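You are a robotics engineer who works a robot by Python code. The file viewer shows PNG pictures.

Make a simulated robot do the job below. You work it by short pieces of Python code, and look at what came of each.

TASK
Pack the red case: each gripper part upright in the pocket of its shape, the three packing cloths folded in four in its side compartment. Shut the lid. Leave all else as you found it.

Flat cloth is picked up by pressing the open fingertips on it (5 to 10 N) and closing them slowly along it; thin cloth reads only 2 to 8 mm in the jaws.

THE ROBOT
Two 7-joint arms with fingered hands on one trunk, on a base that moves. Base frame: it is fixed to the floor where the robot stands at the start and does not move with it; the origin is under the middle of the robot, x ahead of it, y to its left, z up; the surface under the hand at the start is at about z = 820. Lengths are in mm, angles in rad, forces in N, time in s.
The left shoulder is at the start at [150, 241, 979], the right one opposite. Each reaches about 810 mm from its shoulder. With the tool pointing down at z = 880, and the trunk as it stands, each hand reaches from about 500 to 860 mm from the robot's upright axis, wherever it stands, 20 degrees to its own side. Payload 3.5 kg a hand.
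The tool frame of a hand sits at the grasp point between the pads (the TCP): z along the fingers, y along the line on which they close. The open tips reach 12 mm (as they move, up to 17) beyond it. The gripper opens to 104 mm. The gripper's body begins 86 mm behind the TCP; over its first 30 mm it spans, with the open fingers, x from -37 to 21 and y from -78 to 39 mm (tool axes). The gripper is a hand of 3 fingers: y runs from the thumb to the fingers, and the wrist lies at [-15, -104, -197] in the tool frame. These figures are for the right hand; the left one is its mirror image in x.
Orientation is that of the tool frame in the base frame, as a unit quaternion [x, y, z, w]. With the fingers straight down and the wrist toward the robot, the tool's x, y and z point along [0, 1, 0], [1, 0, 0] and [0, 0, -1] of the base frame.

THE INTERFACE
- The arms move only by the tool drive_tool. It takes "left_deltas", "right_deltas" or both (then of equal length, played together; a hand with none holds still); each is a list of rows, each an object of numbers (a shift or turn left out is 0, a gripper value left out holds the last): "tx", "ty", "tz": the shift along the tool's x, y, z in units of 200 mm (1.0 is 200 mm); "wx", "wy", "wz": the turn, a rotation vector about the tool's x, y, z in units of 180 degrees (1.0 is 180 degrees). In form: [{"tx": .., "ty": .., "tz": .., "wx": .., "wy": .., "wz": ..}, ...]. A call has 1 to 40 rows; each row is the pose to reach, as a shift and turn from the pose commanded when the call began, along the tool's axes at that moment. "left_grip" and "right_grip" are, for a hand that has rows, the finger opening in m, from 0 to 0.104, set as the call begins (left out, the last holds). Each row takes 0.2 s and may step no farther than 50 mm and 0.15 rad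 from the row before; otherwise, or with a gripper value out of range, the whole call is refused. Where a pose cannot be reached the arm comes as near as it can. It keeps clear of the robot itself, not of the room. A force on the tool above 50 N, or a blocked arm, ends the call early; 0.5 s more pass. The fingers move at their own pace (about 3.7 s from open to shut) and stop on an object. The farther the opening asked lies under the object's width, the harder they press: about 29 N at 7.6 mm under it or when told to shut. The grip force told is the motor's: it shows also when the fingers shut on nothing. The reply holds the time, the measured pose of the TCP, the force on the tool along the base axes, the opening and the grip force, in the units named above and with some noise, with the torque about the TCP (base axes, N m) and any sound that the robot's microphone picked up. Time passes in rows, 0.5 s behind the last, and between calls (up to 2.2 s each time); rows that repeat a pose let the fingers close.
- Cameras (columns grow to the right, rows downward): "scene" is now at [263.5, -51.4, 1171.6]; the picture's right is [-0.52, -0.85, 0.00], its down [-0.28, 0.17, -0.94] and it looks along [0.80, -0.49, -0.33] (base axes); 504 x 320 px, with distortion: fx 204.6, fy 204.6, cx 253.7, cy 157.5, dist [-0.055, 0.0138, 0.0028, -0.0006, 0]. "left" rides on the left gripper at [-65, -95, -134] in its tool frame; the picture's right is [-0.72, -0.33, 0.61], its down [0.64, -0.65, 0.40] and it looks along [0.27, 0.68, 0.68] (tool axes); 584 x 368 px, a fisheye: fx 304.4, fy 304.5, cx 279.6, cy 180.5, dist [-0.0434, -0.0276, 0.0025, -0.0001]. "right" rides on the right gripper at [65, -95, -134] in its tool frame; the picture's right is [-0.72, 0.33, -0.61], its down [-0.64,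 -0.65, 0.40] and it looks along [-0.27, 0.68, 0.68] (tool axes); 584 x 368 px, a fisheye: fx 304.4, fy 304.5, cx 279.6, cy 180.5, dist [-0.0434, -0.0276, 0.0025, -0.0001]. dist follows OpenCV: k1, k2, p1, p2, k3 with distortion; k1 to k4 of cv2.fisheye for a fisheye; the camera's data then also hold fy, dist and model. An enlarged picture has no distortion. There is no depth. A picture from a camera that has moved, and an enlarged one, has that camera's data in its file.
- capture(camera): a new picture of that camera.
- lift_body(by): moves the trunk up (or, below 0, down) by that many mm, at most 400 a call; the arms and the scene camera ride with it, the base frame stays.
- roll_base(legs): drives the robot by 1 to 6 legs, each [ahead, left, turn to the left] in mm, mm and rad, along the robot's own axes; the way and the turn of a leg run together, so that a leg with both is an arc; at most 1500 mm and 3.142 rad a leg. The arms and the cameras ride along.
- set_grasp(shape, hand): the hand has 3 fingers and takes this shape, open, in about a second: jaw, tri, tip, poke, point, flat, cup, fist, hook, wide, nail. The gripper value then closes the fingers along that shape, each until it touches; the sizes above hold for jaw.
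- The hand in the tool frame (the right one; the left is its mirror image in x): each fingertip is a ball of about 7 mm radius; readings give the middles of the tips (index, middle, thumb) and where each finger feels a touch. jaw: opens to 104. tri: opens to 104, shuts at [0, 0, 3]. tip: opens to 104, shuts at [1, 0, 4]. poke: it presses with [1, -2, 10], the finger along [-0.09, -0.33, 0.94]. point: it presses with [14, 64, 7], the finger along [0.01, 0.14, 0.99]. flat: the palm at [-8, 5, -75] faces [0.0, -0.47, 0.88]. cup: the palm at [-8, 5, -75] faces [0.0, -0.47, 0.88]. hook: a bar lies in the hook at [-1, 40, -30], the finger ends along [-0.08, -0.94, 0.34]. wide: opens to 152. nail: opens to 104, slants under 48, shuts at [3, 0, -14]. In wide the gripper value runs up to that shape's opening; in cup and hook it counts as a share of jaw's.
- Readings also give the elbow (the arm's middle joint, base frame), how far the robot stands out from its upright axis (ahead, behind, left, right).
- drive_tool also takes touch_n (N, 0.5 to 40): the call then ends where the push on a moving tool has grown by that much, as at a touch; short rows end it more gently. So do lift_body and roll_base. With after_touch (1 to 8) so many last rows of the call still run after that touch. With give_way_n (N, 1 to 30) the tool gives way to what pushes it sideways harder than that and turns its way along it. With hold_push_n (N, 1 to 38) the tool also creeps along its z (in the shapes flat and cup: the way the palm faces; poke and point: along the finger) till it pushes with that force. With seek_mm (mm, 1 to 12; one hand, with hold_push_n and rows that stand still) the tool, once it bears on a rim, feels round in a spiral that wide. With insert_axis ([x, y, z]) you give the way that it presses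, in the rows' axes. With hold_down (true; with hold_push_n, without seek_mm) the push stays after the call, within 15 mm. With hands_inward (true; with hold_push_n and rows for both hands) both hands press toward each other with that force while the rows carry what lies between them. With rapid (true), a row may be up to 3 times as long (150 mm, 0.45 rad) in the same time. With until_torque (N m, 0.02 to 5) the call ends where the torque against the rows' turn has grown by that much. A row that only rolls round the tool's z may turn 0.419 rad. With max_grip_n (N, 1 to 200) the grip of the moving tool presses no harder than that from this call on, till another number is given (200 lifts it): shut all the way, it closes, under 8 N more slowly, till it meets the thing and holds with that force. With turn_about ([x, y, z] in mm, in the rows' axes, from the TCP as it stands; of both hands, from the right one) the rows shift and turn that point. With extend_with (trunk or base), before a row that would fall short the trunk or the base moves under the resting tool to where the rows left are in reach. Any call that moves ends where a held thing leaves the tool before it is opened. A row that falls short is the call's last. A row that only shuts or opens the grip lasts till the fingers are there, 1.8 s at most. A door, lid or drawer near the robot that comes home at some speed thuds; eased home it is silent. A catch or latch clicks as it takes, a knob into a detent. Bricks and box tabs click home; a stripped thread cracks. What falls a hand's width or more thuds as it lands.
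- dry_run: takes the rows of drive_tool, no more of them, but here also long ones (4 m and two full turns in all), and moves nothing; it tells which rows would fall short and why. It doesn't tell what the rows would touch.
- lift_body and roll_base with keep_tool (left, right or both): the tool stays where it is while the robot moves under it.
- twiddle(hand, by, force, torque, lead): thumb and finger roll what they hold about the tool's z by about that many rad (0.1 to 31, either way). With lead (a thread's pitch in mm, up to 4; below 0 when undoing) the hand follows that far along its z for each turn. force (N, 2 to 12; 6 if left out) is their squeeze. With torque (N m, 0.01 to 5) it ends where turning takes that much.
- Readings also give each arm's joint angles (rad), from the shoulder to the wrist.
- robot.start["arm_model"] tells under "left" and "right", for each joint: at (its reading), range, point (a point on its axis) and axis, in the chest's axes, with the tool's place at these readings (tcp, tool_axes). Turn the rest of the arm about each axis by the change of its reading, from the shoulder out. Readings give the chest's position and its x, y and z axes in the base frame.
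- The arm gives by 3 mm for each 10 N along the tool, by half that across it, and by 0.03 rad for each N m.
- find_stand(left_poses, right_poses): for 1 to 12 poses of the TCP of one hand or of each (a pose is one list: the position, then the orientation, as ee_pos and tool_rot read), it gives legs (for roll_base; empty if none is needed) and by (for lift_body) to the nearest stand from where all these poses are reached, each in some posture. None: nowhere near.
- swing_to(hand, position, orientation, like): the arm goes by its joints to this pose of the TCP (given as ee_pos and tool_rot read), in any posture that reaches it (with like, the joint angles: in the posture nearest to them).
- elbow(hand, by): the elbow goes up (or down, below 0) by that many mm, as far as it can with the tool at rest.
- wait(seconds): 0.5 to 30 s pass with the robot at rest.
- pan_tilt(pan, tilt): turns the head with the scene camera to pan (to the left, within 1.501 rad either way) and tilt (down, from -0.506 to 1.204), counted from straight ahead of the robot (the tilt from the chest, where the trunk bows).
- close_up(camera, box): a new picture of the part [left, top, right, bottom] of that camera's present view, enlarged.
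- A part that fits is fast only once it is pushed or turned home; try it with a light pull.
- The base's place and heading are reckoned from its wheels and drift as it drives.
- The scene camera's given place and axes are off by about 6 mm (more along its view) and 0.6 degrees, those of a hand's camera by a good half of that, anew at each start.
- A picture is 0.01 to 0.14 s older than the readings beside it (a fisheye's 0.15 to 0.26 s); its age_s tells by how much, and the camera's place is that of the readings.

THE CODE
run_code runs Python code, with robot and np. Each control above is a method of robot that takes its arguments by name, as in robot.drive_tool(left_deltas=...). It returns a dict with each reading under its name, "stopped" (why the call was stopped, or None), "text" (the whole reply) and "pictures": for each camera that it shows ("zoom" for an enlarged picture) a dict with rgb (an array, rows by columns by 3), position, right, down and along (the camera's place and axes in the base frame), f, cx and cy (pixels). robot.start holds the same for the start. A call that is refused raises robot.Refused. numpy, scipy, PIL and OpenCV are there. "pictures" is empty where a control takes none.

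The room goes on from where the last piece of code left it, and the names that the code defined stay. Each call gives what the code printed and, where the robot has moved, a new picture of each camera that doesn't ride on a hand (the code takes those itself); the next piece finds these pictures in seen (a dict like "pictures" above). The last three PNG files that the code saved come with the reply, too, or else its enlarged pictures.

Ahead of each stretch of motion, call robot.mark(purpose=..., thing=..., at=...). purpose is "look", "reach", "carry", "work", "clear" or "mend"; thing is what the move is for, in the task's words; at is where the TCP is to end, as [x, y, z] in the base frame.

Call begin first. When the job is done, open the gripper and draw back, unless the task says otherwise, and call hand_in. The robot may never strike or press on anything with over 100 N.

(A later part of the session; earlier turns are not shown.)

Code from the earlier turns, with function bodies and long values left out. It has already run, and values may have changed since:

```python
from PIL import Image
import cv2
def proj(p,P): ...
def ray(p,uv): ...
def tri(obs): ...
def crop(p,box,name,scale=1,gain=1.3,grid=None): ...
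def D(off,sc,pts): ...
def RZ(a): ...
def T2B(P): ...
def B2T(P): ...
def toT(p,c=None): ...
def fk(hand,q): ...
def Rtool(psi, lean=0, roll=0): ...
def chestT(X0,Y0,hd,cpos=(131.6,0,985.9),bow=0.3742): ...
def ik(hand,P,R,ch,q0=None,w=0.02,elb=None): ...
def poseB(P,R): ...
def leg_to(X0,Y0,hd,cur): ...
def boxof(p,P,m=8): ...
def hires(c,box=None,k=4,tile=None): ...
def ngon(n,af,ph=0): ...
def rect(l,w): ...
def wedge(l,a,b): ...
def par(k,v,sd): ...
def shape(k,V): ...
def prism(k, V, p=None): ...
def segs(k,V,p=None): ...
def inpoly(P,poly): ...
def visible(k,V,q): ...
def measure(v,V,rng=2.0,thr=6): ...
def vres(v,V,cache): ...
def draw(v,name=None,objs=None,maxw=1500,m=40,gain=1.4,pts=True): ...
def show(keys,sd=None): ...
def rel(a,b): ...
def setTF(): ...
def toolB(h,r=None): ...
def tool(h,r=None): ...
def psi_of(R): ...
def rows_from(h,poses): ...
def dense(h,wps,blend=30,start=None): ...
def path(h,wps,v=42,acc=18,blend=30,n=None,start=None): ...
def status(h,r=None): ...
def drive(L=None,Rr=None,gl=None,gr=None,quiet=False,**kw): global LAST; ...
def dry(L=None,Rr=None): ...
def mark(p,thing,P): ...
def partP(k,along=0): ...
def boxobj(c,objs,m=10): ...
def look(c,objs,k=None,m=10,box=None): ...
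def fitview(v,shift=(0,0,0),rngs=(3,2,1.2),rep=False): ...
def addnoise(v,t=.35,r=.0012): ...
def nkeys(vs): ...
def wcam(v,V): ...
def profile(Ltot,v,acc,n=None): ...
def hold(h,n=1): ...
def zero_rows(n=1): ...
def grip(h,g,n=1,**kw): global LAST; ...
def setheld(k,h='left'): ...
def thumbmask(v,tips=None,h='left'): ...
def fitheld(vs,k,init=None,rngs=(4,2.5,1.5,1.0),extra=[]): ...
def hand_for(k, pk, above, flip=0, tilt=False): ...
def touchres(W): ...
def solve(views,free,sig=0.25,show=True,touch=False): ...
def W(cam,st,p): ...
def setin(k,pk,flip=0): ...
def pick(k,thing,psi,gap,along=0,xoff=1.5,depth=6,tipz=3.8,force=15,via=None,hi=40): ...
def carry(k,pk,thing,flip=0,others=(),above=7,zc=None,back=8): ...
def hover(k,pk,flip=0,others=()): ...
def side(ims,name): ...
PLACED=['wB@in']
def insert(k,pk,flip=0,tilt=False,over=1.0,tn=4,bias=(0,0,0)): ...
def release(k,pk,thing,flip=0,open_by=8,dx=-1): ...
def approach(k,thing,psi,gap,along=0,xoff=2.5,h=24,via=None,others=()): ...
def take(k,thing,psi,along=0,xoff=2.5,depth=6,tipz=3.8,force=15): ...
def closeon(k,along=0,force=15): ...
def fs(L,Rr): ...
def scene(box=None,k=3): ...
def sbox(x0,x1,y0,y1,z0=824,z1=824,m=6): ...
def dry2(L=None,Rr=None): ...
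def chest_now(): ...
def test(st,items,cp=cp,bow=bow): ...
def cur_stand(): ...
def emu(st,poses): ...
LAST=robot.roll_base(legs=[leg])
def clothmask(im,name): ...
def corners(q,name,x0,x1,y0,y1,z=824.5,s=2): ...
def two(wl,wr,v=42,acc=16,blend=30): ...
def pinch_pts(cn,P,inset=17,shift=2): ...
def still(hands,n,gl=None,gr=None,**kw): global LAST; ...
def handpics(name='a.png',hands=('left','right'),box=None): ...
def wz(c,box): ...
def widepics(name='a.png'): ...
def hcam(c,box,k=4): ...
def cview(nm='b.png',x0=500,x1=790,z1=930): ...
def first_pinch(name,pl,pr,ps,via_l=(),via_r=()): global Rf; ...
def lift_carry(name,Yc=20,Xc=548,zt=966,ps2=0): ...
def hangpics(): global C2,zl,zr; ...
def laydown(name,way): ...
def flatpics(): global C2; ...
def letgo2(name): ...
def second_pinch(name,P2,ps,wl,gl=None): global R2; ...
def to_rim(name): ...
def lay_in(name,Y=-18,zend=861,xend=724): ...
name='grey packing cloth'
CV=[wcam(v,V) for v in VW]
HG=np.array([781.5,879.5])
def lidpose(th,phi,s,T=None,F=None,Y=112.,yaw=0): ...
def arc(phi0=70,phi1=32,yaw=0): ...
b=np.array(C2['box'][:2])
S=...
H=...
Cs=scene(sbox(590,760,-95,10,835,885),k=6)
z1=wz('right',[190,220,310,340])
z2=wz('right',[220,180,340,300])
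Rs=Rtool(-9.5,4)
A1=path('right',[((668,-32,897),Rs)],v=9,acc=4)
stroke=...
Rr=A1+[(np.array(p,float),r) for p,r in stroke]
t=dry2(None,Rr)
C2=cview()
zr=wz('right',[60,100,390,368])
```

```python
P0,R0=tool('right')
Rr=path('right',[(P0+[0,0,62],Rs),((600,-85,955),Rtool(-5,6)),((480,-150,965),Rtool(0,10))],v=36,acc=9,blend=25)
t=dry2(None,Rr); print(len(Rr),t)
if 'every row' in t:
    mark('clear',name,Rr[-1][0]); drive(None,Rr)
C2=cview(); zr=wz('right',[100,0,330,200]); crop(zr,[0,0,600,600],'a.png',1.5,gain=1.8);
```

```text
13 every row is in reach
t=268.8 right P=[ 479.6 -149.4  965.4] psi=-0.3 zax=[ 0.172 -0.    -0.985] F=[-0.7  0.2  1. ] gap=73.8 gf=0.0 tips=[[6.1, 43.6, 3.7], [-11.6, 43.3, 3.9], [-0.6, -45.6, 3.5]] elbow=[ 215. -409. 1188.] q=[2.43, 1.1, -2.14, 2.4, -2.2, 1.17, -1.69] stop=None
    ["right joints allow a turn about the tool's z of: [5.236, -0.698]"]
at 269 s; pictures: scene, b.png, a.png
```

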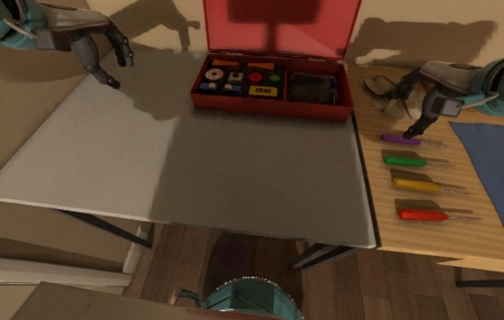

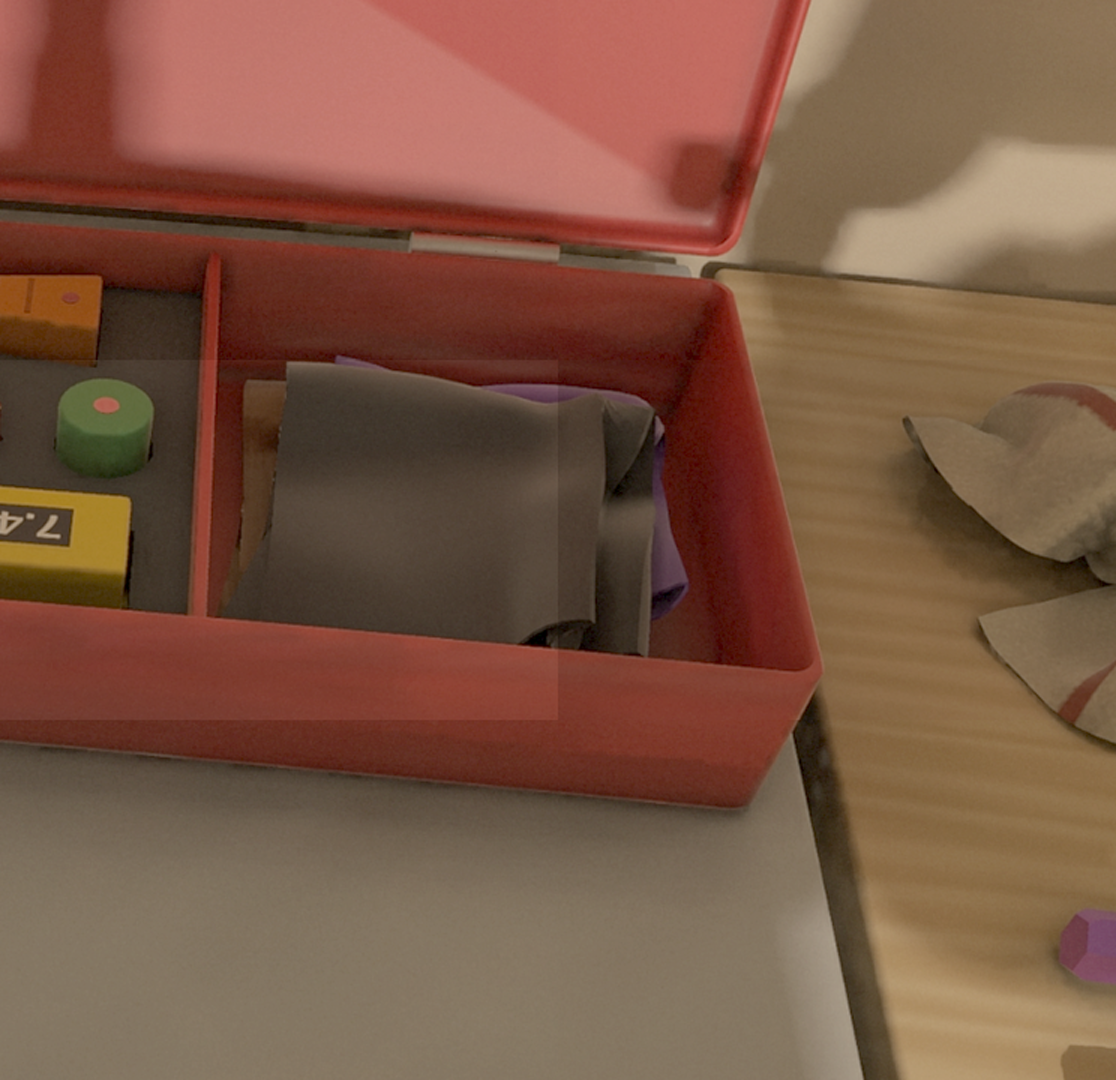

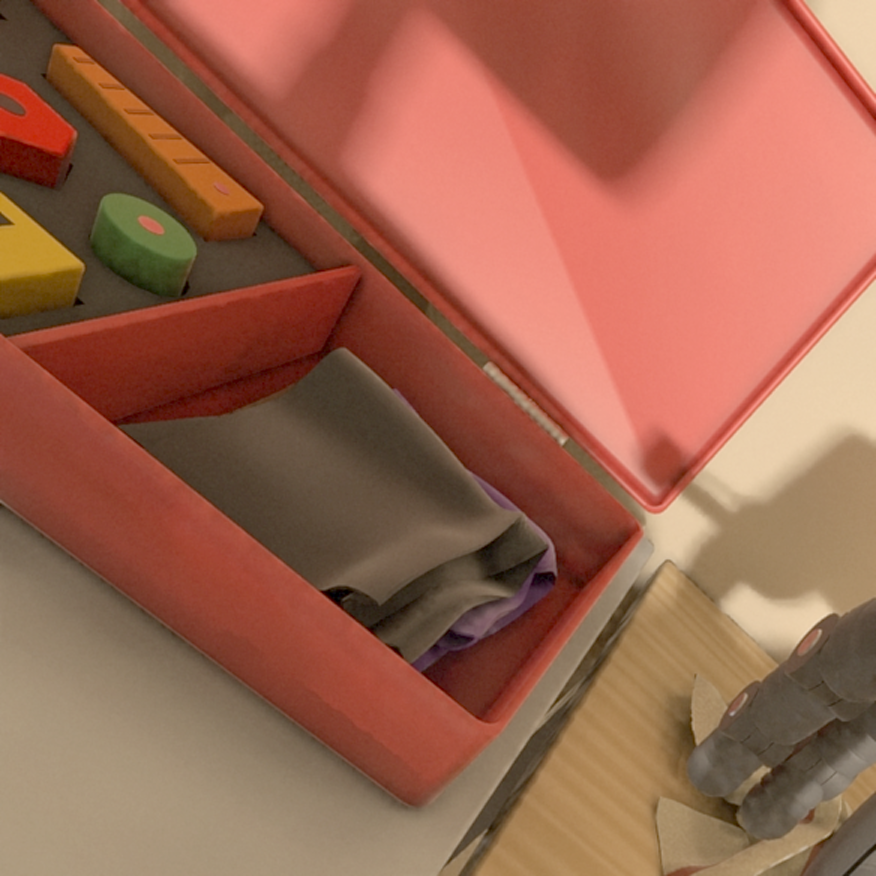

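```python
b=np.array(C2['box'][:2])
S=D(b,1.5,dict(foldL=(286,364),peakR=(604,398),ridge=(594,622)))
H=D(np.array([0,0]),1.5,dict(foldL=(343,348),peakR=(521,513),ridge=(380,602)))
for k in S:
    X,e=tri([(C2,S[k]),(zr,H[k])]); print(k,X.round(1),e)
def arc(phi0=70,phi1=44,yaw=0,Y=116):
    out=[lidpose(103.5,phi0,55,F=(250,29),yaw=yaw,Y=Y),lidpose(103.5,phi0,55,F=(215,29),yaw=yaw,Y=Y)]
    for th,ph in [(90,phi0),(75,phi0-2),(60,phi0-8),(45,phi1+11),(30,phi1+6),(15,phi1+2),(0,phi1)]:
        out.append(lidpose(th,ph,36,T=(211,4),yaw=yaw,Y=Y))
    return out
ch=chest_now(); qL=np.array(LAST['left_joint angles'])
for st in [(15,98,-12),(15,98,-16),(0,95,-16)]:
  for yaw in (0,10,-10):
    q=qL.copy(); print(st,yaw,arc(yaw=yaw)[0][1][:,2].round(2))
    for P,R in emu(st,arc(yaw=yaw))[::2]:
        q,e,pts=ik('left',P,R,ch,q); print('   ',P.round(0),round(e,1),q.round(2),'sw',np.linalg.norm(pts[5]-pts[1]).round(0),'elb',pts[3].round(0))
    print('   ',fs(emu(st,arc(yaw=yaw)),None)[:200])
```

```text
foldL [729.   44.9 863.4] [0.9, 0.9]
peakR [712.2 -56.6 872.8] [0.7, 0.7]
ridge [610.5 -46.8 866.5] [0.4, 0.4]
(15, 98, -12) 0 [ 0.34  0.   -0.94]
    [ 782.  282. 1110.] 0.0 [ 2.08  0.24 -1.62  0.75  1.05 -1.07  0.85] sw 561.0 elb [ 369.  373. 1192.]
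    [ 743.  274. 1100.] 0.0 [ 2.11  0.39 -1.64  1.12  0.98 -1.18  1.06] sw 523.0 elb [ 358.  418. 1195.]
    [ 638.  251. 1076.] 0.0 [ 2.11  0.61 -1.66  1.84  0.72 -1.46  1.49] sw 398.0 elb [ 333.  479. 1187.]
    [ 558.  234. 1003.] 0.0 [ 1.96  0.6  -1.82  2.26  0.29 -1.79  1.84] sw 300.0 elb [ 343.  479. 1143.]
    [527. 227. 899.] 0.0 [ 1.72  0.49 -2.08  2.24 -0.09 -1.97  2.04] sw 306.0 elb [ 358.  449. 1073.]
    legs: [[0.0, 0.0, -0.524]]  by: 100.0
(15, 98, -12) 10 [ 0.34  0.17 -0.93]
    [ 782.  282. 1110.] 0.0 [ 2.09  0.09 -1.68  0.56  1.01 -1.13  0.77] sw 573.0 elb [ 372.  329. 1194.]
    [ 743.  274. 1100.] 0.0 [ 2.13  0.27 -1.7   1.01  0.95 -1.27  1.  ] sw 535.0 elb [ 364.  384. 1202.]
    [ 638.  251. 1076.] 0.0 [ 2.16  0.49 -1.73  1.76  0.75 -1.58  1.45] sw 415.0 elb [ 344.  447. 1203.]
    [ 558.  234. 1003.] 0.0 [ 2.02  0.46 -1.88  2.17  0.42 -1.93  1.83] sw 322.0 elb [ 358.  441. 1163.]
    [527. 227. 899.] 0.0 [ 2.07  0.1  -2.41  2.15  0.5  -1.99  2.48] sw 328.0 elb [ 378.  342. 1169.]
    legs: [[75.0, 75.0, 0.0], [0.0, 0.0, -0.262]]  by: 0.0
(15, 98, -12) -10 [ 0.34 -0.17 -0.93]
    [ 782.  282. 1110.] 0.0 [ 2.06  0.35 -1.56  0.86  1.11 -0.97  0.89] sw 552.0 elb [ 364.  407. 1184.]
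    [ 743.  274. 1100.] 0.0 [ 2.07  0.49 -1.58  1.19  1.02 -1.06  1.09] sw 512.0 elb [ 351.  447. 1183.]
    [ 638.  251. 1076.] 0.0 [ 2.04  0.72 -1.58  1.9   0.69 -1.31  1.53] sw 385.0 elb [ 320.  507. 1166.]
    [ 558.  234. 1003.] 0.0 [ 1.85  0.75 -1.73  2.32  0.17 -1.62  1.83] sw 284.0 elb [ 321.  516. 1116.]
    [527. 227. 899.] 0.0 [ 1.59  0.66 -1.98  2.29 -0.3  -1.76  2.  ] sw 292.0 elb [ 328.  496. 1046.]
    legs: [[75.0, 75.0, 0.0]]  by: 0.0
(15, 98, -16) 0 [ 0.34  0.   -0.94]
    [ 767.  338. 1110.] 0.0 [ 2.1   0.4  -1.63  0.93  1.01 -1.12  0.92] sw 545.0 elb [ 357.  422. 1193.]
    [ 728.  327. 1100.] 0.0 [ 2.12  0.52 -1.65  1.24  0.96 -1.22  1.09] sw 506.0 elb [ 343.  456. 1194.]
    [ 625.  297. 1076.] 0.0 [ 2.12  0.72 -1.67  1.92  0.72 -1.5   1.5 ] sw 381.0 elb [ 315.  508. 1184.]
    [ 547.  274. 1003.] 0.0 [ 1.96  0.71 -1.83  2.33  0.29 -1.84  1.84] sw 282.0 elb [ 327.  505. 1141.]
    [516. 265. 899.] 0.0 [ 1.54  0.64 -1.91  2.3  -0.25 -1.99  1.86] sw 290.0 elb [ 329.  490. 1033.]
    legs: [[75.0, 75.0, 0.0]]  by: 0.0
(15, 98, -16) 10 [ 0.34  0.17 -0.93]
    [ 767.  338. 1110.] 0.0 [ 2.11  0.28 -1.69  0.81  0.97 -1.2   0.87] sw 556.0 elb [ 365.  387. 1198.]
    [ 728.  327. 1100.] 0.0 [ 2.14  0.41 -1.71  1.15  0.92 -1.32  1.04] sw 518.0 elb [ 353.  426. 1203.]
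    [ 625.  297. 1076.] 0.0 [ 2.17  0.6  -1.73  1.84  0.74 -1.63  1.46] sw 397.0 elb [ 330.  478. 1200.]
    [ 547.  274. 1003.] 0.0 [ 2.02  0.56 -1.89  2.24  0.41 -1.98  1.84] sw 304.0 elb [ 346.  468. 1160.]
    [516. 265. 899.] 0.0 [ 2.13  0.1  -2.5   2.21  0.58 -1.99  2.61] sw 312.0 elb [ 374.  344. 1185.]
    legs: [[75.0, 0.0, 0.0]]  by: 0.0
(15, 98, -16) -10 [ 0.34 -0.17 -0.93]
    [ 767.  338. 1110.] 0.0 [ 2.07  0.5  -1.57  1.01  1.07 -1.01  0.95] sw 535.0 elb [ 349.  451. 1183.]
    [ 728.  327. 1100.] 0.0 [ 2.08  0.62 -1.59  1.31  0.99 -1.1   1.13] sw 496.0 elb [ 333.  483. 1181.]
    [ 625.  297. 1076.] 0.0 [ 2.05  0.83 -1.59  1.97  0.69 -1.35  1.53] sw 368.0 elb [ 298.  535. 1164.]
    [ 547.  274. 1003.] 0.0 [ 1.85  0.86 -1.74  2.39  0.17 -1.65  1.84] sw 266.0 elb [ 301.  540. 1115.]
    [516. 265. 899.] 0.0 [ 1.59  0.76 -2.    2.35 -0.33 -1.8   2.01] sw 276.0 elb [ 312.  519. 1047.]
    legs: [[75.0, 0.0, 0.0]]  by: 100.0
(0, 95, -16) 0 [ 0.34  0.   -0.94]
    [ 780.  345. 1110.] 0.0 [ 2.09  0.35 -1.63  0.79  1.04 -1.07  0.84] sw 557.0 elb [ 362.  407. 1191.]
    [ 742.  334. 1100.] 0.0 [ 2.11  0.49 -1.65  1.15  0.97 -1.18  1.04] sw 518.0 elb [ 347.  449. 1192.]
    [ 639.  304. 1076.] 0.0 [ 2.11  0.72 -1.66  1.86  0.71 -1.46  1.47] sw 393.0 elb [ 316.  508. 1181.]
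    [ 561.  281. 1003.] 0.0 [ 1.94  0.73 -1.82  2.29  0.27 -1.78  1.81] sw 292.0 elb [ 323.  511. 1137.]
    [530. 272. 899.] 0.0 [ 1.7   0.62 -2.06  2.27 -0.13 -1.95  2.01] sw 298.0 elb [ 340.  484. 1069.]
    legs: [[75.0, 75.0, 0.0]]  by: 0.0
(0, 95, -16) 10 [ 0.34  0.17 -0.93]
    [ 780.  345. 1110.] 0.0 [ 2.1   0.22 -1.69  0.64  0.99 -1.14  0.78] sw 569.0 elb [ 369.  368. 1194.]
    [ 742.  334. 1100.] 0.0 [ 2.13  0.38 -1.71  1.05  0.93 -1.28  0.99] sw 530.0 elb [ 356.  417. 1200.]
    [ 639.  304. 1076.] 0.0 [ 2.16  0.6  -1.74  1.79  0.73 -1.58  1.43] sw 408.0 elb [ 330.  478. 1197.]
    [ 561.  281. 1003.] 0.0 [ 2.01  0.59 -1.88  2.21  0.38 -1.93  1.81] sw 313.0 elb [ 343.  475. 1157.]
    [530. 272. 899.] 0.0 [ 2.08  0.2  -2.46  2.18  0.47 -1.99  2.49] sw 319.0 elb [ 374.  372. 1172.]
    legs: [[75.0, 0.0, 0.0]]  by: 0.0
(0, 95, -16) -10 [ 0.34 -0.17 -0.93]
    [ 780.  345. 1110.] 0.0 [ 2.06  0.46 -1.57  0.89  1.1  -0.98  0.87] sw 548.0 elb [ 355.  438. 1182.]
    [ 742.  334. 1100.] 0.0 [ 2.07  0.59 -1.58  1.22  1.01 -1.06  1.07] sw 509.0 elb [ 337.  475. 1180.]
    [ 639.  304. 1076.] 0.0 [ 2.04  0.83 -1.58  1.92  0.69 -1.31  1.5 ] sw 381.0 elb [ 300.  534. 1161.]
    [ 561.  281. 1003.] 0.0 [ 1.84  0.88 -1.72  2.35  0.16 -1.59  1.82] sw 278.0 elb [ 296.  545. 1112.]
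    [530. 272. 899.] 0.0 [ 1.57  0.79 -1.96  2.32 -0.33 -1.73  1.99] sw 285.0 elb [ 305.  526. 1046.]
    legs: [[75.0, 75.0, 0.0]]  by: 0.0
at 269 s; pictures: scene
```

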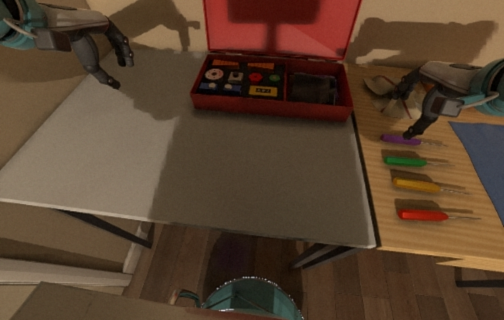

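```python
a=D(np.array([950,0]),1.2,dict(a=(517,197)))['a']; e=D(np.array([750,50]),1.1,dict(p=(470,356),q=(630,184)))
nrm=np.cross(ray(CV[5],e['p'])[0],ray(CV[5],e['q'])[0]); v=ray(CV[1],a)[0]; o=CV[1]['position']
print('wall pt',o+v*((CV[5]['position']-o)@nrm)/(v@nrm))
YAW=-10; YL=114
def lidarc(ths,phi0=70,phi1=44,s=36):
    out=[]
    for th in ths:
        ph=np.interp(th,[0,15,30,45,60,75,90,104],[phi1,phi1+2,phi1+6,phi1+11,phi0-8,phi0-2.5,phi0,phi0])
        # finger-led at first, thumb-led from 75 deg down
        Pf,R=lidpose(th,ph,s,F=(214.5,22),Y=YL,yaw=YAW); Pt,_=lidpose(th,ph,s,T=(211,4),Y=YL,yaw=YAW)
        w=np.clip((th-62)/(92-62),0,1); w=w*w*(3-2*w)
        out.append((w*Pf+(1-w)*Pt,R))
    return out
pre=lidpose(103.5,70,55,F=(250,29),Y=YL,yaw=YAW); ins=lidpose(103.5,70,55,F=(214.5,29),Y=YL,yaw=YAW)
for st in [(15,98,-14),(18,100,-17),(5,96,-17)]:
    p2=emu(st,[pre])[0]
    app=path('left',[(p2[0]+[-90,20,25],p2[1]),p2],v=42,acc=14,blend=40)
    rows=app+emu(st,[ins]+lidarc(np.linspace(103,0,22)))
    print(st,len(app),len(rows),dry2(rows[:40],None))
for P,R in lidarc(np.linspace(103,0,12)): print(P.round(1),np.degrees(np.arcsin(-R[2,2])).round(0))
```

```text
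wall pt [ 901.75241069  150.81310401 1070.57313002]
(15, 98, -14) 12 35 every row is in reach
(18, 100, -17) 12 35 every row is in reach
(5, 96, -17) 12 35 every row is in reach
[ 833.1  114.  1080.7] 68.0
[ 798.9  114.  1089.3] 68.0
[ 766.6  114.  1093.2] 67.0
[ 739.1  114.  1092.1] 65.0
[ 711.8  114.  1084.1] 62.0
[ 681.3  114.  1069. ] 59.0
[ 653.   114.  1049.1] 55.0
[ 628.6  114.  1024.7] 51.0
[608.7 114.  996.7] 48.0
[593.7 114.  965.9] 46.0
[584.3 114.  932.9] 44.0
[580.5 114.  898.9] 43.0
at 269 s; pictures: scene
```

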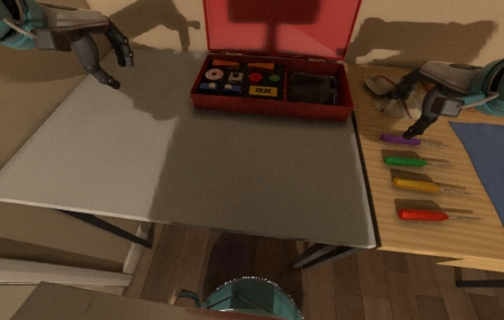

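```python
nm='lid of the red case'
leg=leg_to(15,98,-15,LAST['robot x, y, heading']); print(leg)
a=cur_stand(); Pl,_=tool('left'); Pn=RZ(np.radians(-15-a[2]))@(Pl-[a[0],a[1],0])+[15,98,0]; print(Pn)
mark('reach',nm,Pn); LAST=robot.roll_base(legs=[leg]); print(LAST['stopped'],cur_stand())
mark('look',nm,tool('left')[0]); LAST=robot.pan_tilt(pan=0.27,tilt=0.68); status('left'); status('right')
TAB=np.array([[844.9,149,1091.4],[844.9,70,1091.4],[840.1,149,1076],[840.1,70,1076]])
def tabview(C,name,scale=2,extra=None):
    b=C['box']; im=np.ascontiguousarray(crop(C,b,None,scale,1.4))
    pts=TAB if extra is None else np.r_[TAB,extra]
    for u in proj(C,pts):
        cv2.drawMarker(im,tuple(np.round((u-b[:2]+.5)*scale-.5).astype(int).tolist()),(0,255,255),cv2.MARKER_CROSS,12,1)
    Image.fromarray(im).save(name)
C3=scene(sbox(820,860,20,200,1040,1120),k=6); tabview(C3,'a.png',3)
draw(look('scene',PLACED),'c.png');
```

```text
[35.608104574120446, 12.070126713177347, -0.26432780726421445]
[ 571.21996853  253.31772794 1009.3       ]
None (np.float64(21.370072814405326), np.float64(98.50929394754603), np.float64(-15.496880042884525))
t=271.5 left P=[ 571.6  254.4 1009.3] psi=-15.1 zax=[ 0.17  -0.051 -0.984] F=[ 0.3 -0.5 -0.4] gap=39.8 gf=0.0 tips=[[-5.7, 26.6, 3.6], [11.6, 27.0, 3.2], [0.1, -27.4, 3.1]] elbow=[ 338.  560. 1135.] q=[2.11, 1.36, -1.6, 2.35, 1.12, -1.29, 1.07] stop=None
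t=271.5 right P=[ 436.1 -263.3  965.4] psi=-15.5 zax=[ 0.163 -0.048 -0.986] F=[-0.6  0.1  1.1] gap=73.8 gf=0.1 tips=[[6.1, 43.6, 3.7], [-11.6, 43.3, 3.9], [-0.6, -45.6, 3.5]] elbow=[ 114. -444. 1188.] q=[2.43, 1.1, -2.14, 2.4, -2.2, 1.18, -1.69] stop=None
at 272 s; pictures: scene, a.png, c.png
```

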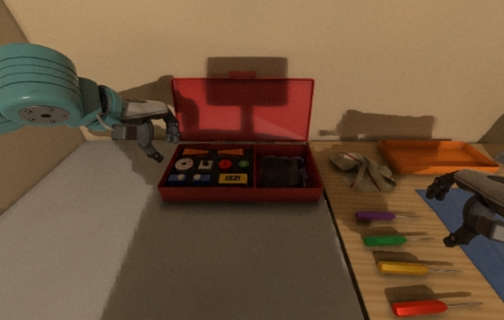

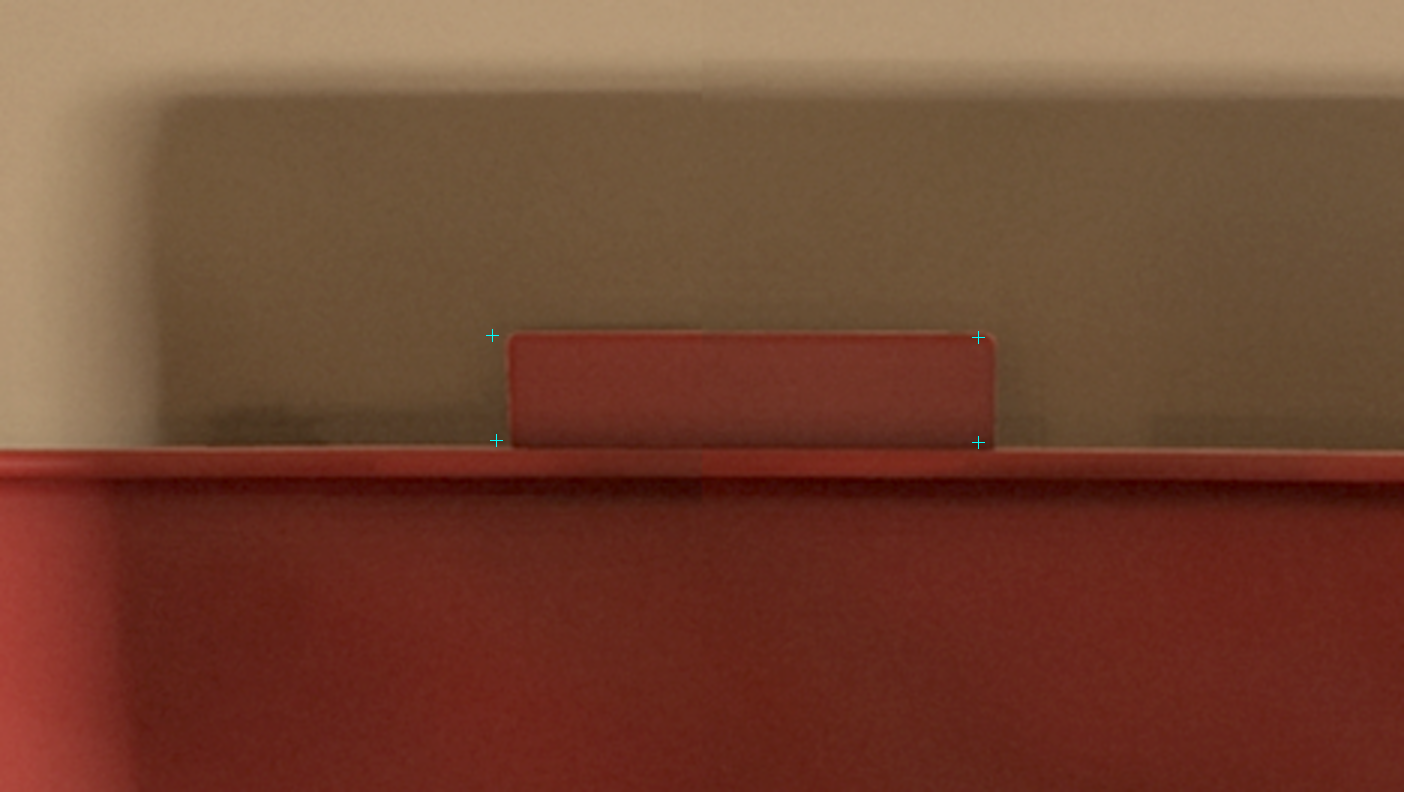

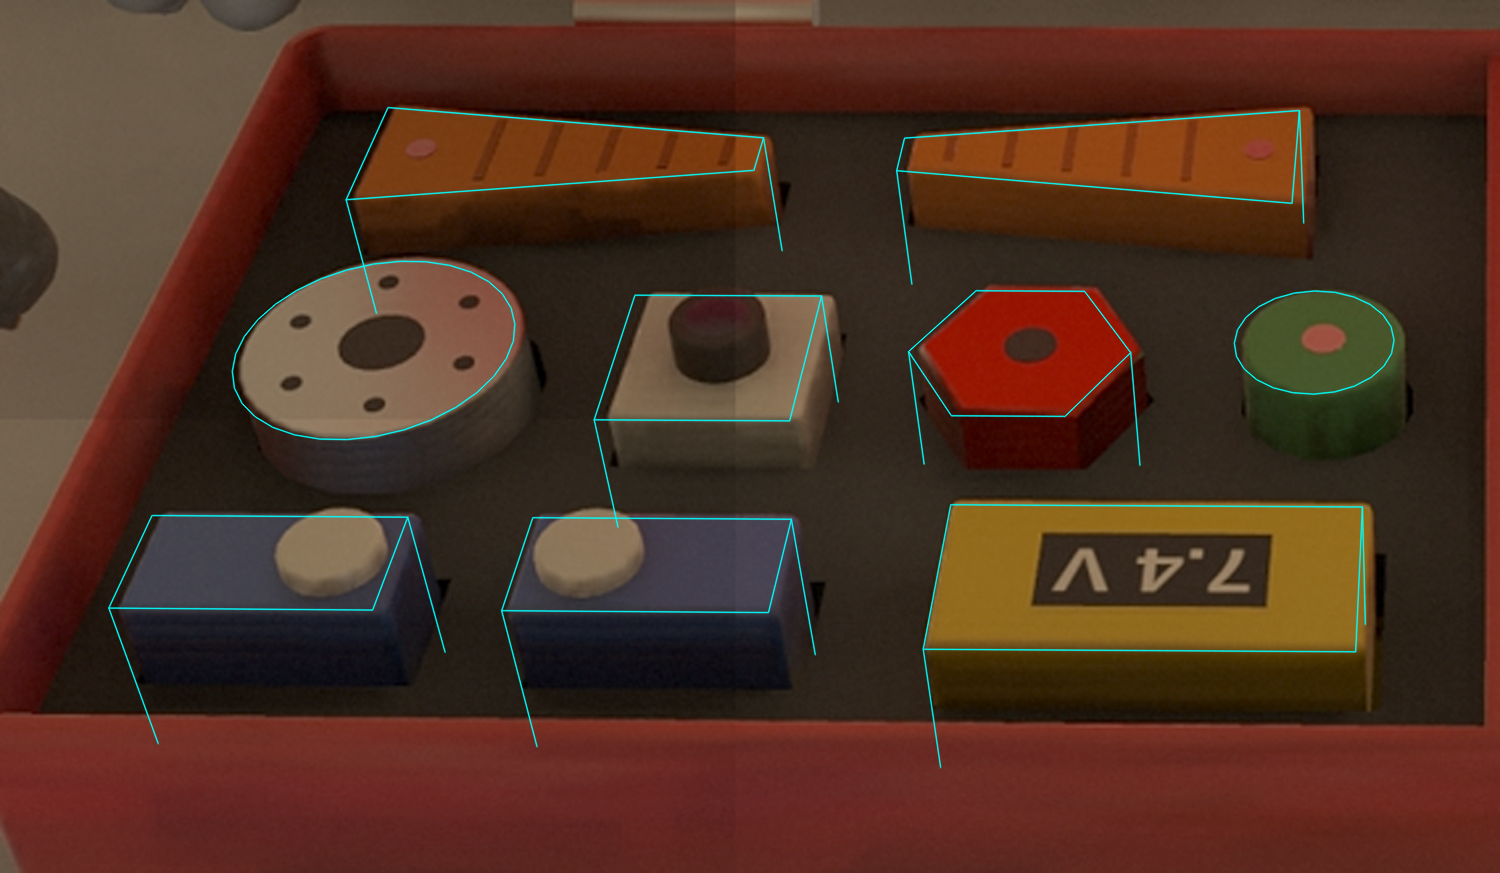

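```python
YL=110
pre=lidpose(103.5,70,55,F=(246,29),Y=YL,yaw=YAW); ins=lidpose(103.5,70,55,F=(214.5,29),Y=YL,yaw=YAW)
L=path('left',[(pre[0]+[-110,35,20],pre[1]),(pre[0]+[-22,2,16],pre[1]),pre],v=38,acc=9,blend=25)
t=dry2(L+[ins]+lidarc(np.linspace(103,0,18)),None); print(len(L),t)
print([p.round(0).tolist() for p,_ in L])
if 'every row' in t:
    mark('reach',nm,pre[0]); drive(L,None,gl=40)
zl=wz('left',[190,120,350,280]); zl['box']=[0,0,600,600]; 
def tipsW(h):
    P,R=tool(h); return P+np.array(LAST[h+'_fingertips'])@R.T
print(tipsW('left').round(1))
tabview(zl,'a.png',1.7,extra=tipsW('left'))
C3=scene(sbox(800,860,20,200,1040,1140),k=6); tabview(C3,'b.png',2,extra=tipsW('left'))
```

```text
14 every row is in reach
[[575.0, 252.0, 1012.0], [584.0, 246.0, 1018.0], [600.0, 235.0, 1030.0], [621.0, 220.0, 1046.0], [648.0, 202.0, 1065.0], [674.0, 184.0, 1085.0], [700.0, 166.0, 1104.0], [727.0, 148.0, 1122.0], [760.0, 134.0, 1124.0], [793.0, 121.0, 1123.0], [818.0, 113.0, 1120.0], [832.0, 111.0, 1111.0], [839.0, 110.0, 1106.0], [840.0, 110.0, 1106.0]]
t=274.6 left P=[ 840.   109.8 1105.4] psi=-0.2 zax=[ 0.336 -0.169 -0.926] F=[-0.6 -0.2 -0.8] gap=39.8 gf=0.1 tips=[[-5.7, 26.6, 3.6], [11.6, 27.0, 3.2], [0.1, -27.4, 3.1]] elbow=[ 471.  334. 1179.] q=[2.04, 0.45, -1.54, 0.98, 1.04, -1.02, 0.95] stop=None
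    ["left joints allow a turn about the tool's z of: [0.873, -0.698]"]
[[ 865.8  103.4 1112.1]
 [ 867.1  120.6 1109.8]
 [ 815.3  109.4 1093.1]]
at 275 s; pictures: scene, a.png, b.png
```

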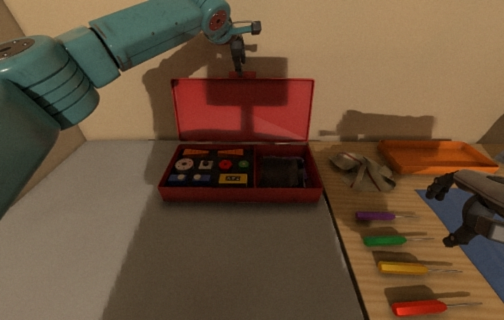

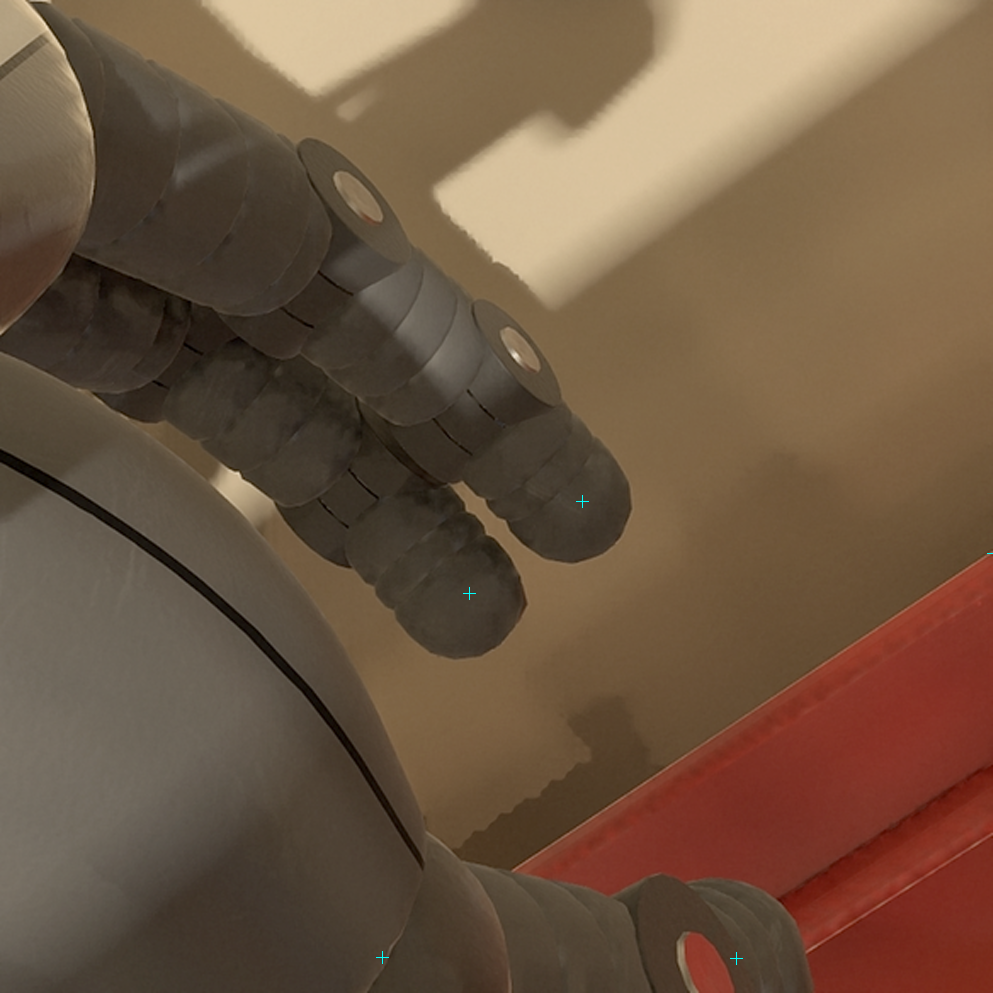

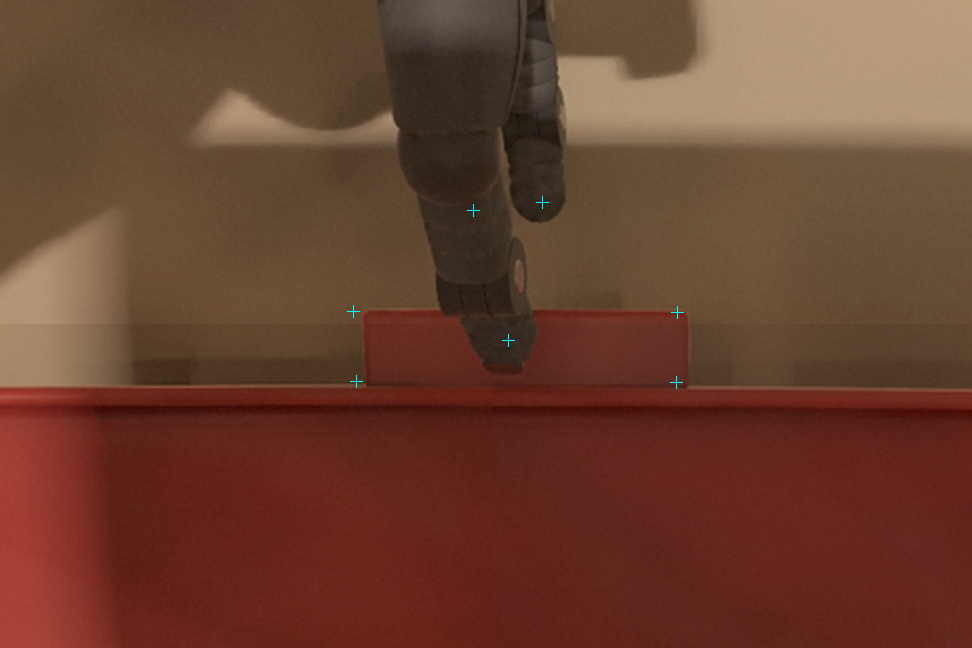

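```python
zl=wz('left',[280,130,440,290]); zl['box']=[0,0,600,600]
def lp(u,n,Y,th=103.5):
    t=np.radians(th); q=HG+u*np.array([-np.cos(t),np.sin(t)])+n*np.array([np.sin(t),np.cos(t)]); return np.array([q[0],Y,q[1]])
tabview(zl,'a.png',1.8,extra=np.array([lp(200,0,Y) for Y in (40,70,100)]))
```

```text
at 275 s; pictures: a.png
```

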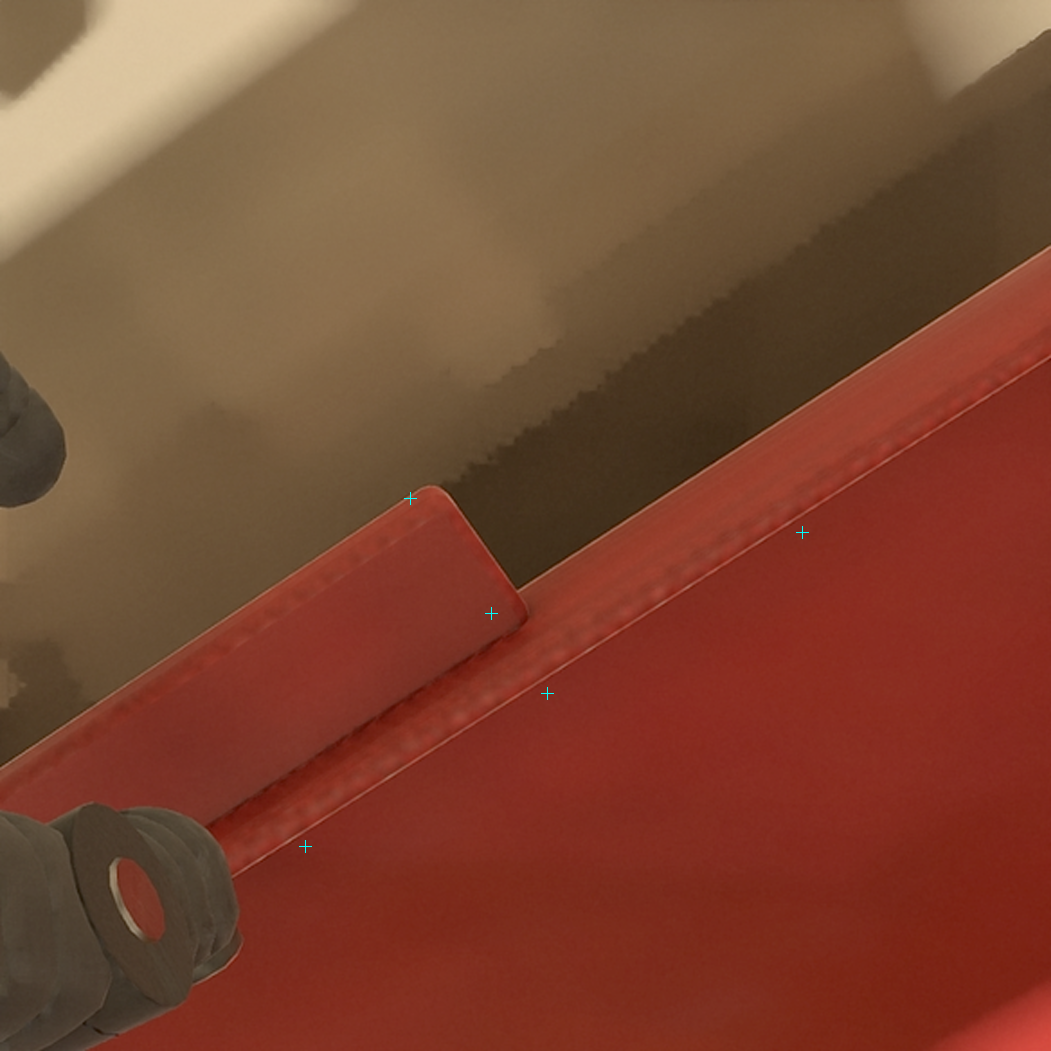

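```python
def lineY(obs):
    A=[];bb=[]
    for c,uv in obs:
        v=ray(c,uv)[0]; n=np.array([v[2],-v[0]]); n/=np.linalg.norm(n); A.append(n); bb.append(n@c['position'][[0,2]])
    return np.linalg.lstsq(np.array(A),np.array(bb),rcond=None)[0]
def inlid(q,th=103.5):
    t=np.radians(th); d=q-HG; return np.array([d@[-np.cos(t),np.sin(t)],d@[np.sin(t),np.cos(t)]]).round(1)
b=np.array(C3['box'][:2])
hh=lambda p:(zl,(np.array(p)+.5)/1.8-.5); ss=lambda p:(C3,(np.array(p)+.5)/2-.5+b)
for k,h_,s_ in [('tab end underside',(380,548),(620,315)),('tab end top',(380,516),(620,311)),('rim inner',(640,616),(760,407)),('rim outer',(640,580),(760,391)),('lid top edge',(640,513),(760,387))]:
    q=lineY([hh(h_),ss(s_)]); print(k,q.round(1),inlid(q))
X,e=tri([hh((447,503)),ss((688,315))]); print(X,e)
# tab base on the lid's front wall (u=?)
for u in (201,203,205):
    c,uv=hh((470,655)); v=ray(c,uv)[0][[0,2]]; o=c['position'][[0,2]]; t=np.radians(103.5); uu=np.array([-np.cos(t),np.sin(t)])
    s=(u-(o-HG)@uu)/(v@uu); print('base',u,inlid(o+s*v))
    c,uv=hh((640,513)); v=ray(c,uv)[0][[0,2]]; s=(u-(o-HG)@uu)/(v@uu); print('  top',inlid(o+s*v))
```

```text
tab end underside [ 839.9 1092.1] [220.3   7.2]
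tab end top [ 844.8 1091.7] [221.1  12. ]
rim inner [ 831.4 1072.8] [199.6   3.4]
rim outer [ 832.  1076.5] [203.3   3.1]
lid top edge [ 842.5 1074.2] [203.6  13.9]
[ 839.89368217   67.18274229 1092.20885024] [0.1, 0.1]
base 201 [201.   12.6]
  top [201.   18.4]
base 203 [203.    9.2]
  top [203.   14.9]
base 205 [205.    5.8]
  top [205.   11.4]
at 275 s; pictures: none, as the robot has not moved
```

```python
TH0=104.2
def lidarc(ths,phi0=70,phi1=44,s=35):
    out=[]
    for th in ths:
        ph=np.interp(th,[0,15,30,45,60,75,90,105],[phi1,phi1+2,phi1+6,phi1+11,phi0-8,phi0-2.5,phi0,phi0])
        Pf,R=lidpose(th,ph,s,F=(214,18),Y=YL,yaw=YAW); Pt,_=lidpose(th,ph,s,T=(np.interp(th,[0,30,70],[213,212,211.5]),-2),Y=YL,yaw=YAW)
        w=np.clip((th-62)/(92-62),0,1); w=w*w*(3-2*w)
        out.append((w*Pf+(1-w)*Pt,R))
    return out
ins=lidpose(TH0,70,55,F=(214,27),Y=YL,yaw=YAW)
L=path('left',[ins],v=12,acc=5); print(len(L),ins[0],lidarc([TH0])[0][0])
mark('reach',nm,ins[0]); drive(L,None)
print(tipsW('left').round(1))
if not LAST['stopped'] and np.linalg.norm(LAST['left_wrist_force'])<4:
    ths=[104,103.6,102.6,100.5,97.5,94,90,86,82,78.5,75.5,73.5,72.3,72]
    L=lidarc(ths); t=dry2(L,None); print(t)
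    if 'every row' in t:
        mark('work',nm,L[-1][0]); drive(L,None,gl=20,max_grip_n=6)
print(LAST['text'][:900])
zl=wz('left',[230,150,430,350]); crop(zl,[0,0,600,600],'a.png',1.6,gain=1.5);
```

```text
6 [ 833.13218745  110.         1074.22137569] [ 833.80410551  110.         1079.8493436 ]
t=276.1 left P=[ 833.   110.2 1074.4] psi=-0.1 zax=[ 0.338 -0.177 -0.924] F=[-0.1 -0.3 -0.8] gap=39.8 gf=0.0 tips=[[-5.7, 26.6, 3.6], [11.6, 27.0, 3.2], [0.1, -27.4, 3.1]] elbow=[ 472.  351. 1164.] q=[1.99, 0.51, -1.55, 1.1, 0.97, -1.0, 1.05] stop=None
    ["left joints allow a turn about the tool's z of: [1.047, -0.873]"]
[[ 858.9  103.9 1081.1]
 [ 860.2  121.  1078.8]
 [ 808.4  109.8 1062.1]]
every row is in reach
t=279.2 left P=[ 725.7  109.7 1089.1] psi=0.1 zax=[ 0.391 -0.172 -0.904] F=[ 0.3 -0.6 -0.9] gap=20.1 gf=0.1 tips=[[-4.9, 17.3, 4.6], [11.5, 17.0, 3.1], [-0.3, -17.6, 3.2]] elbow=[ 451.  415. 1178.] q=[2.08, 0.72, -1.59, 1.73, 0.83, -1.26, 1.41] stop=None
    ["left joints allow a turn about the tool's z of: [2.094, -1.92]"]
time: 279.2
left_ee_pos: [711.8, -178.7, 1089.1]
left_tool_rot: [0.822, 0.526, 0.041, 0.215]
left_wrist_force: [0.0, -0.7, -0.9]
left_ft_torque: [0.02, -0.06, 0.01]
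left_finger_gap: 20.1
left_finger_force: 0.1
left_shape: jaw
left_fingertips: [[-4.9, 17.3, 4.6], [11.5, 17.0, 3.1], [-0.3, -17.6, 3.2]]
left_joint angles: [2.082, 0.724, -1.588, 1.731, 0.834, -1.265, 1.408]
left_elbow: [577.0, 209.0, 1178.0]
right_ee_pos: [300.0, -410.0, 965.3]
right_tool_rot: [0.897, 0.434, 0.036, 0.077]
right_wrist_force: [-1.1, 0.0, 0.9]
right_ft_torque: [0.04, -0.08, 0.05]
right_finger_gap: 73.8
right_finger_force: 0.0
right_shape: jaw
right_fingertips: [[6.1, 43.6, 3.7], [-11.6, 43.3, 3.9], [-0.6, -45.6, 3.5]]
right_joint angles: [2.426, 1.103, -2.14, 2.396, -2.203, 1.173, -1.688]
right_elbow: [-67.0, -451.0, 1189.0]
left joints allow a turn about the tool's z of: [2.094, -1.92]
trunk travel left (down,
at 279 s; pictures: scene, a.png
```

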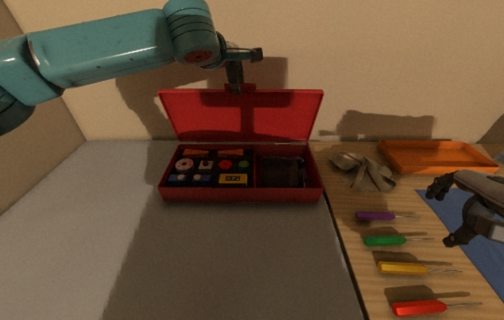

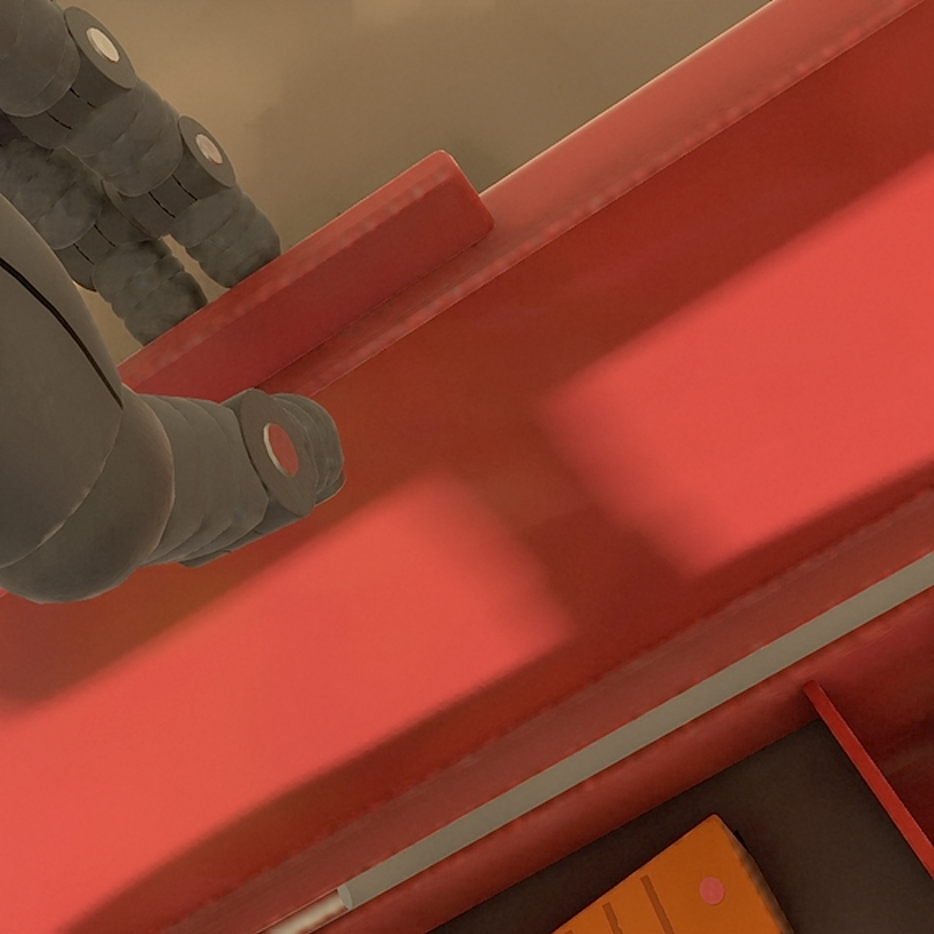

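```python
f=profile(1.0*(72-3.5),4.6,1.3,None) if False else None
n=22; sgr=np.linspace(0,1,n+1)[1:]
vel=np.minimum(1,np.minimum((np.arange(n)+.6)/3.5,(n-np.arange(n)-.4)/6)); cum=np.cumsum(vel)/vel.sum()
ths=72-(72-3.5)*cum; print(ths.round(1))
L=lidarc(ths); t=dry2(L,None); print(t)
if 'every row' in t:
    mark('work',nm,L[-1][0]); drive(L,None)
print([l for l in LAST['text'].split('\n') if 'sound' in l or 'touch' in l or 'heard' in l]); print(tipsW('left').round(1))
zl=wz('left',[230,150,430,350]); crop(zl,[0,0,600,600],'a.png',1.6,gain=1.5);
zr=wz('right',[0,0,300,300]); crop(zr,[0,0,600,600],'b.png',1.6,gain=1.5);
```

```text
[71.3 69.5 66.6 62.7 58.8 54.9 50.9 47.  43.1 39.2 35.3 31.3 27.4 23.5
 19.6 15.7 12.   9.   6.6  4.9  3.9  3.5]
every row is in reach
t=284.1 left P=[578.5 109.1 904.8] psi=0.1 zax=[ 0.706 -0.178 -0.685] F=[-1.6 -1.2 -2.5] gap=19.4 gf=0.1 tips=[[-4.9, 17.3, 4.6], [11.5, 17.0, 3.1], [-0.1, -18.2, 2.5]] elbow=[ 460.  406. 1058.] q=[1.65, 0.69, -2.03, 2.34, -0.27, -1.83, 2.04] stop=None
    ['left_touch: [-, -, [-0.5, -15.1, -4.8]]', "left joints allow a turn about the tool's z of: [1.745, -0.349]"]
['left_touch: [-, -, [-0.5, -15.1, -4.8]]']
[[593.2 103.4 914.7]
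 [594.  119.8 913.4]
 [567.6 108.5 890. ]]
at 284 s; pictures: scene, a.png, b.png
```

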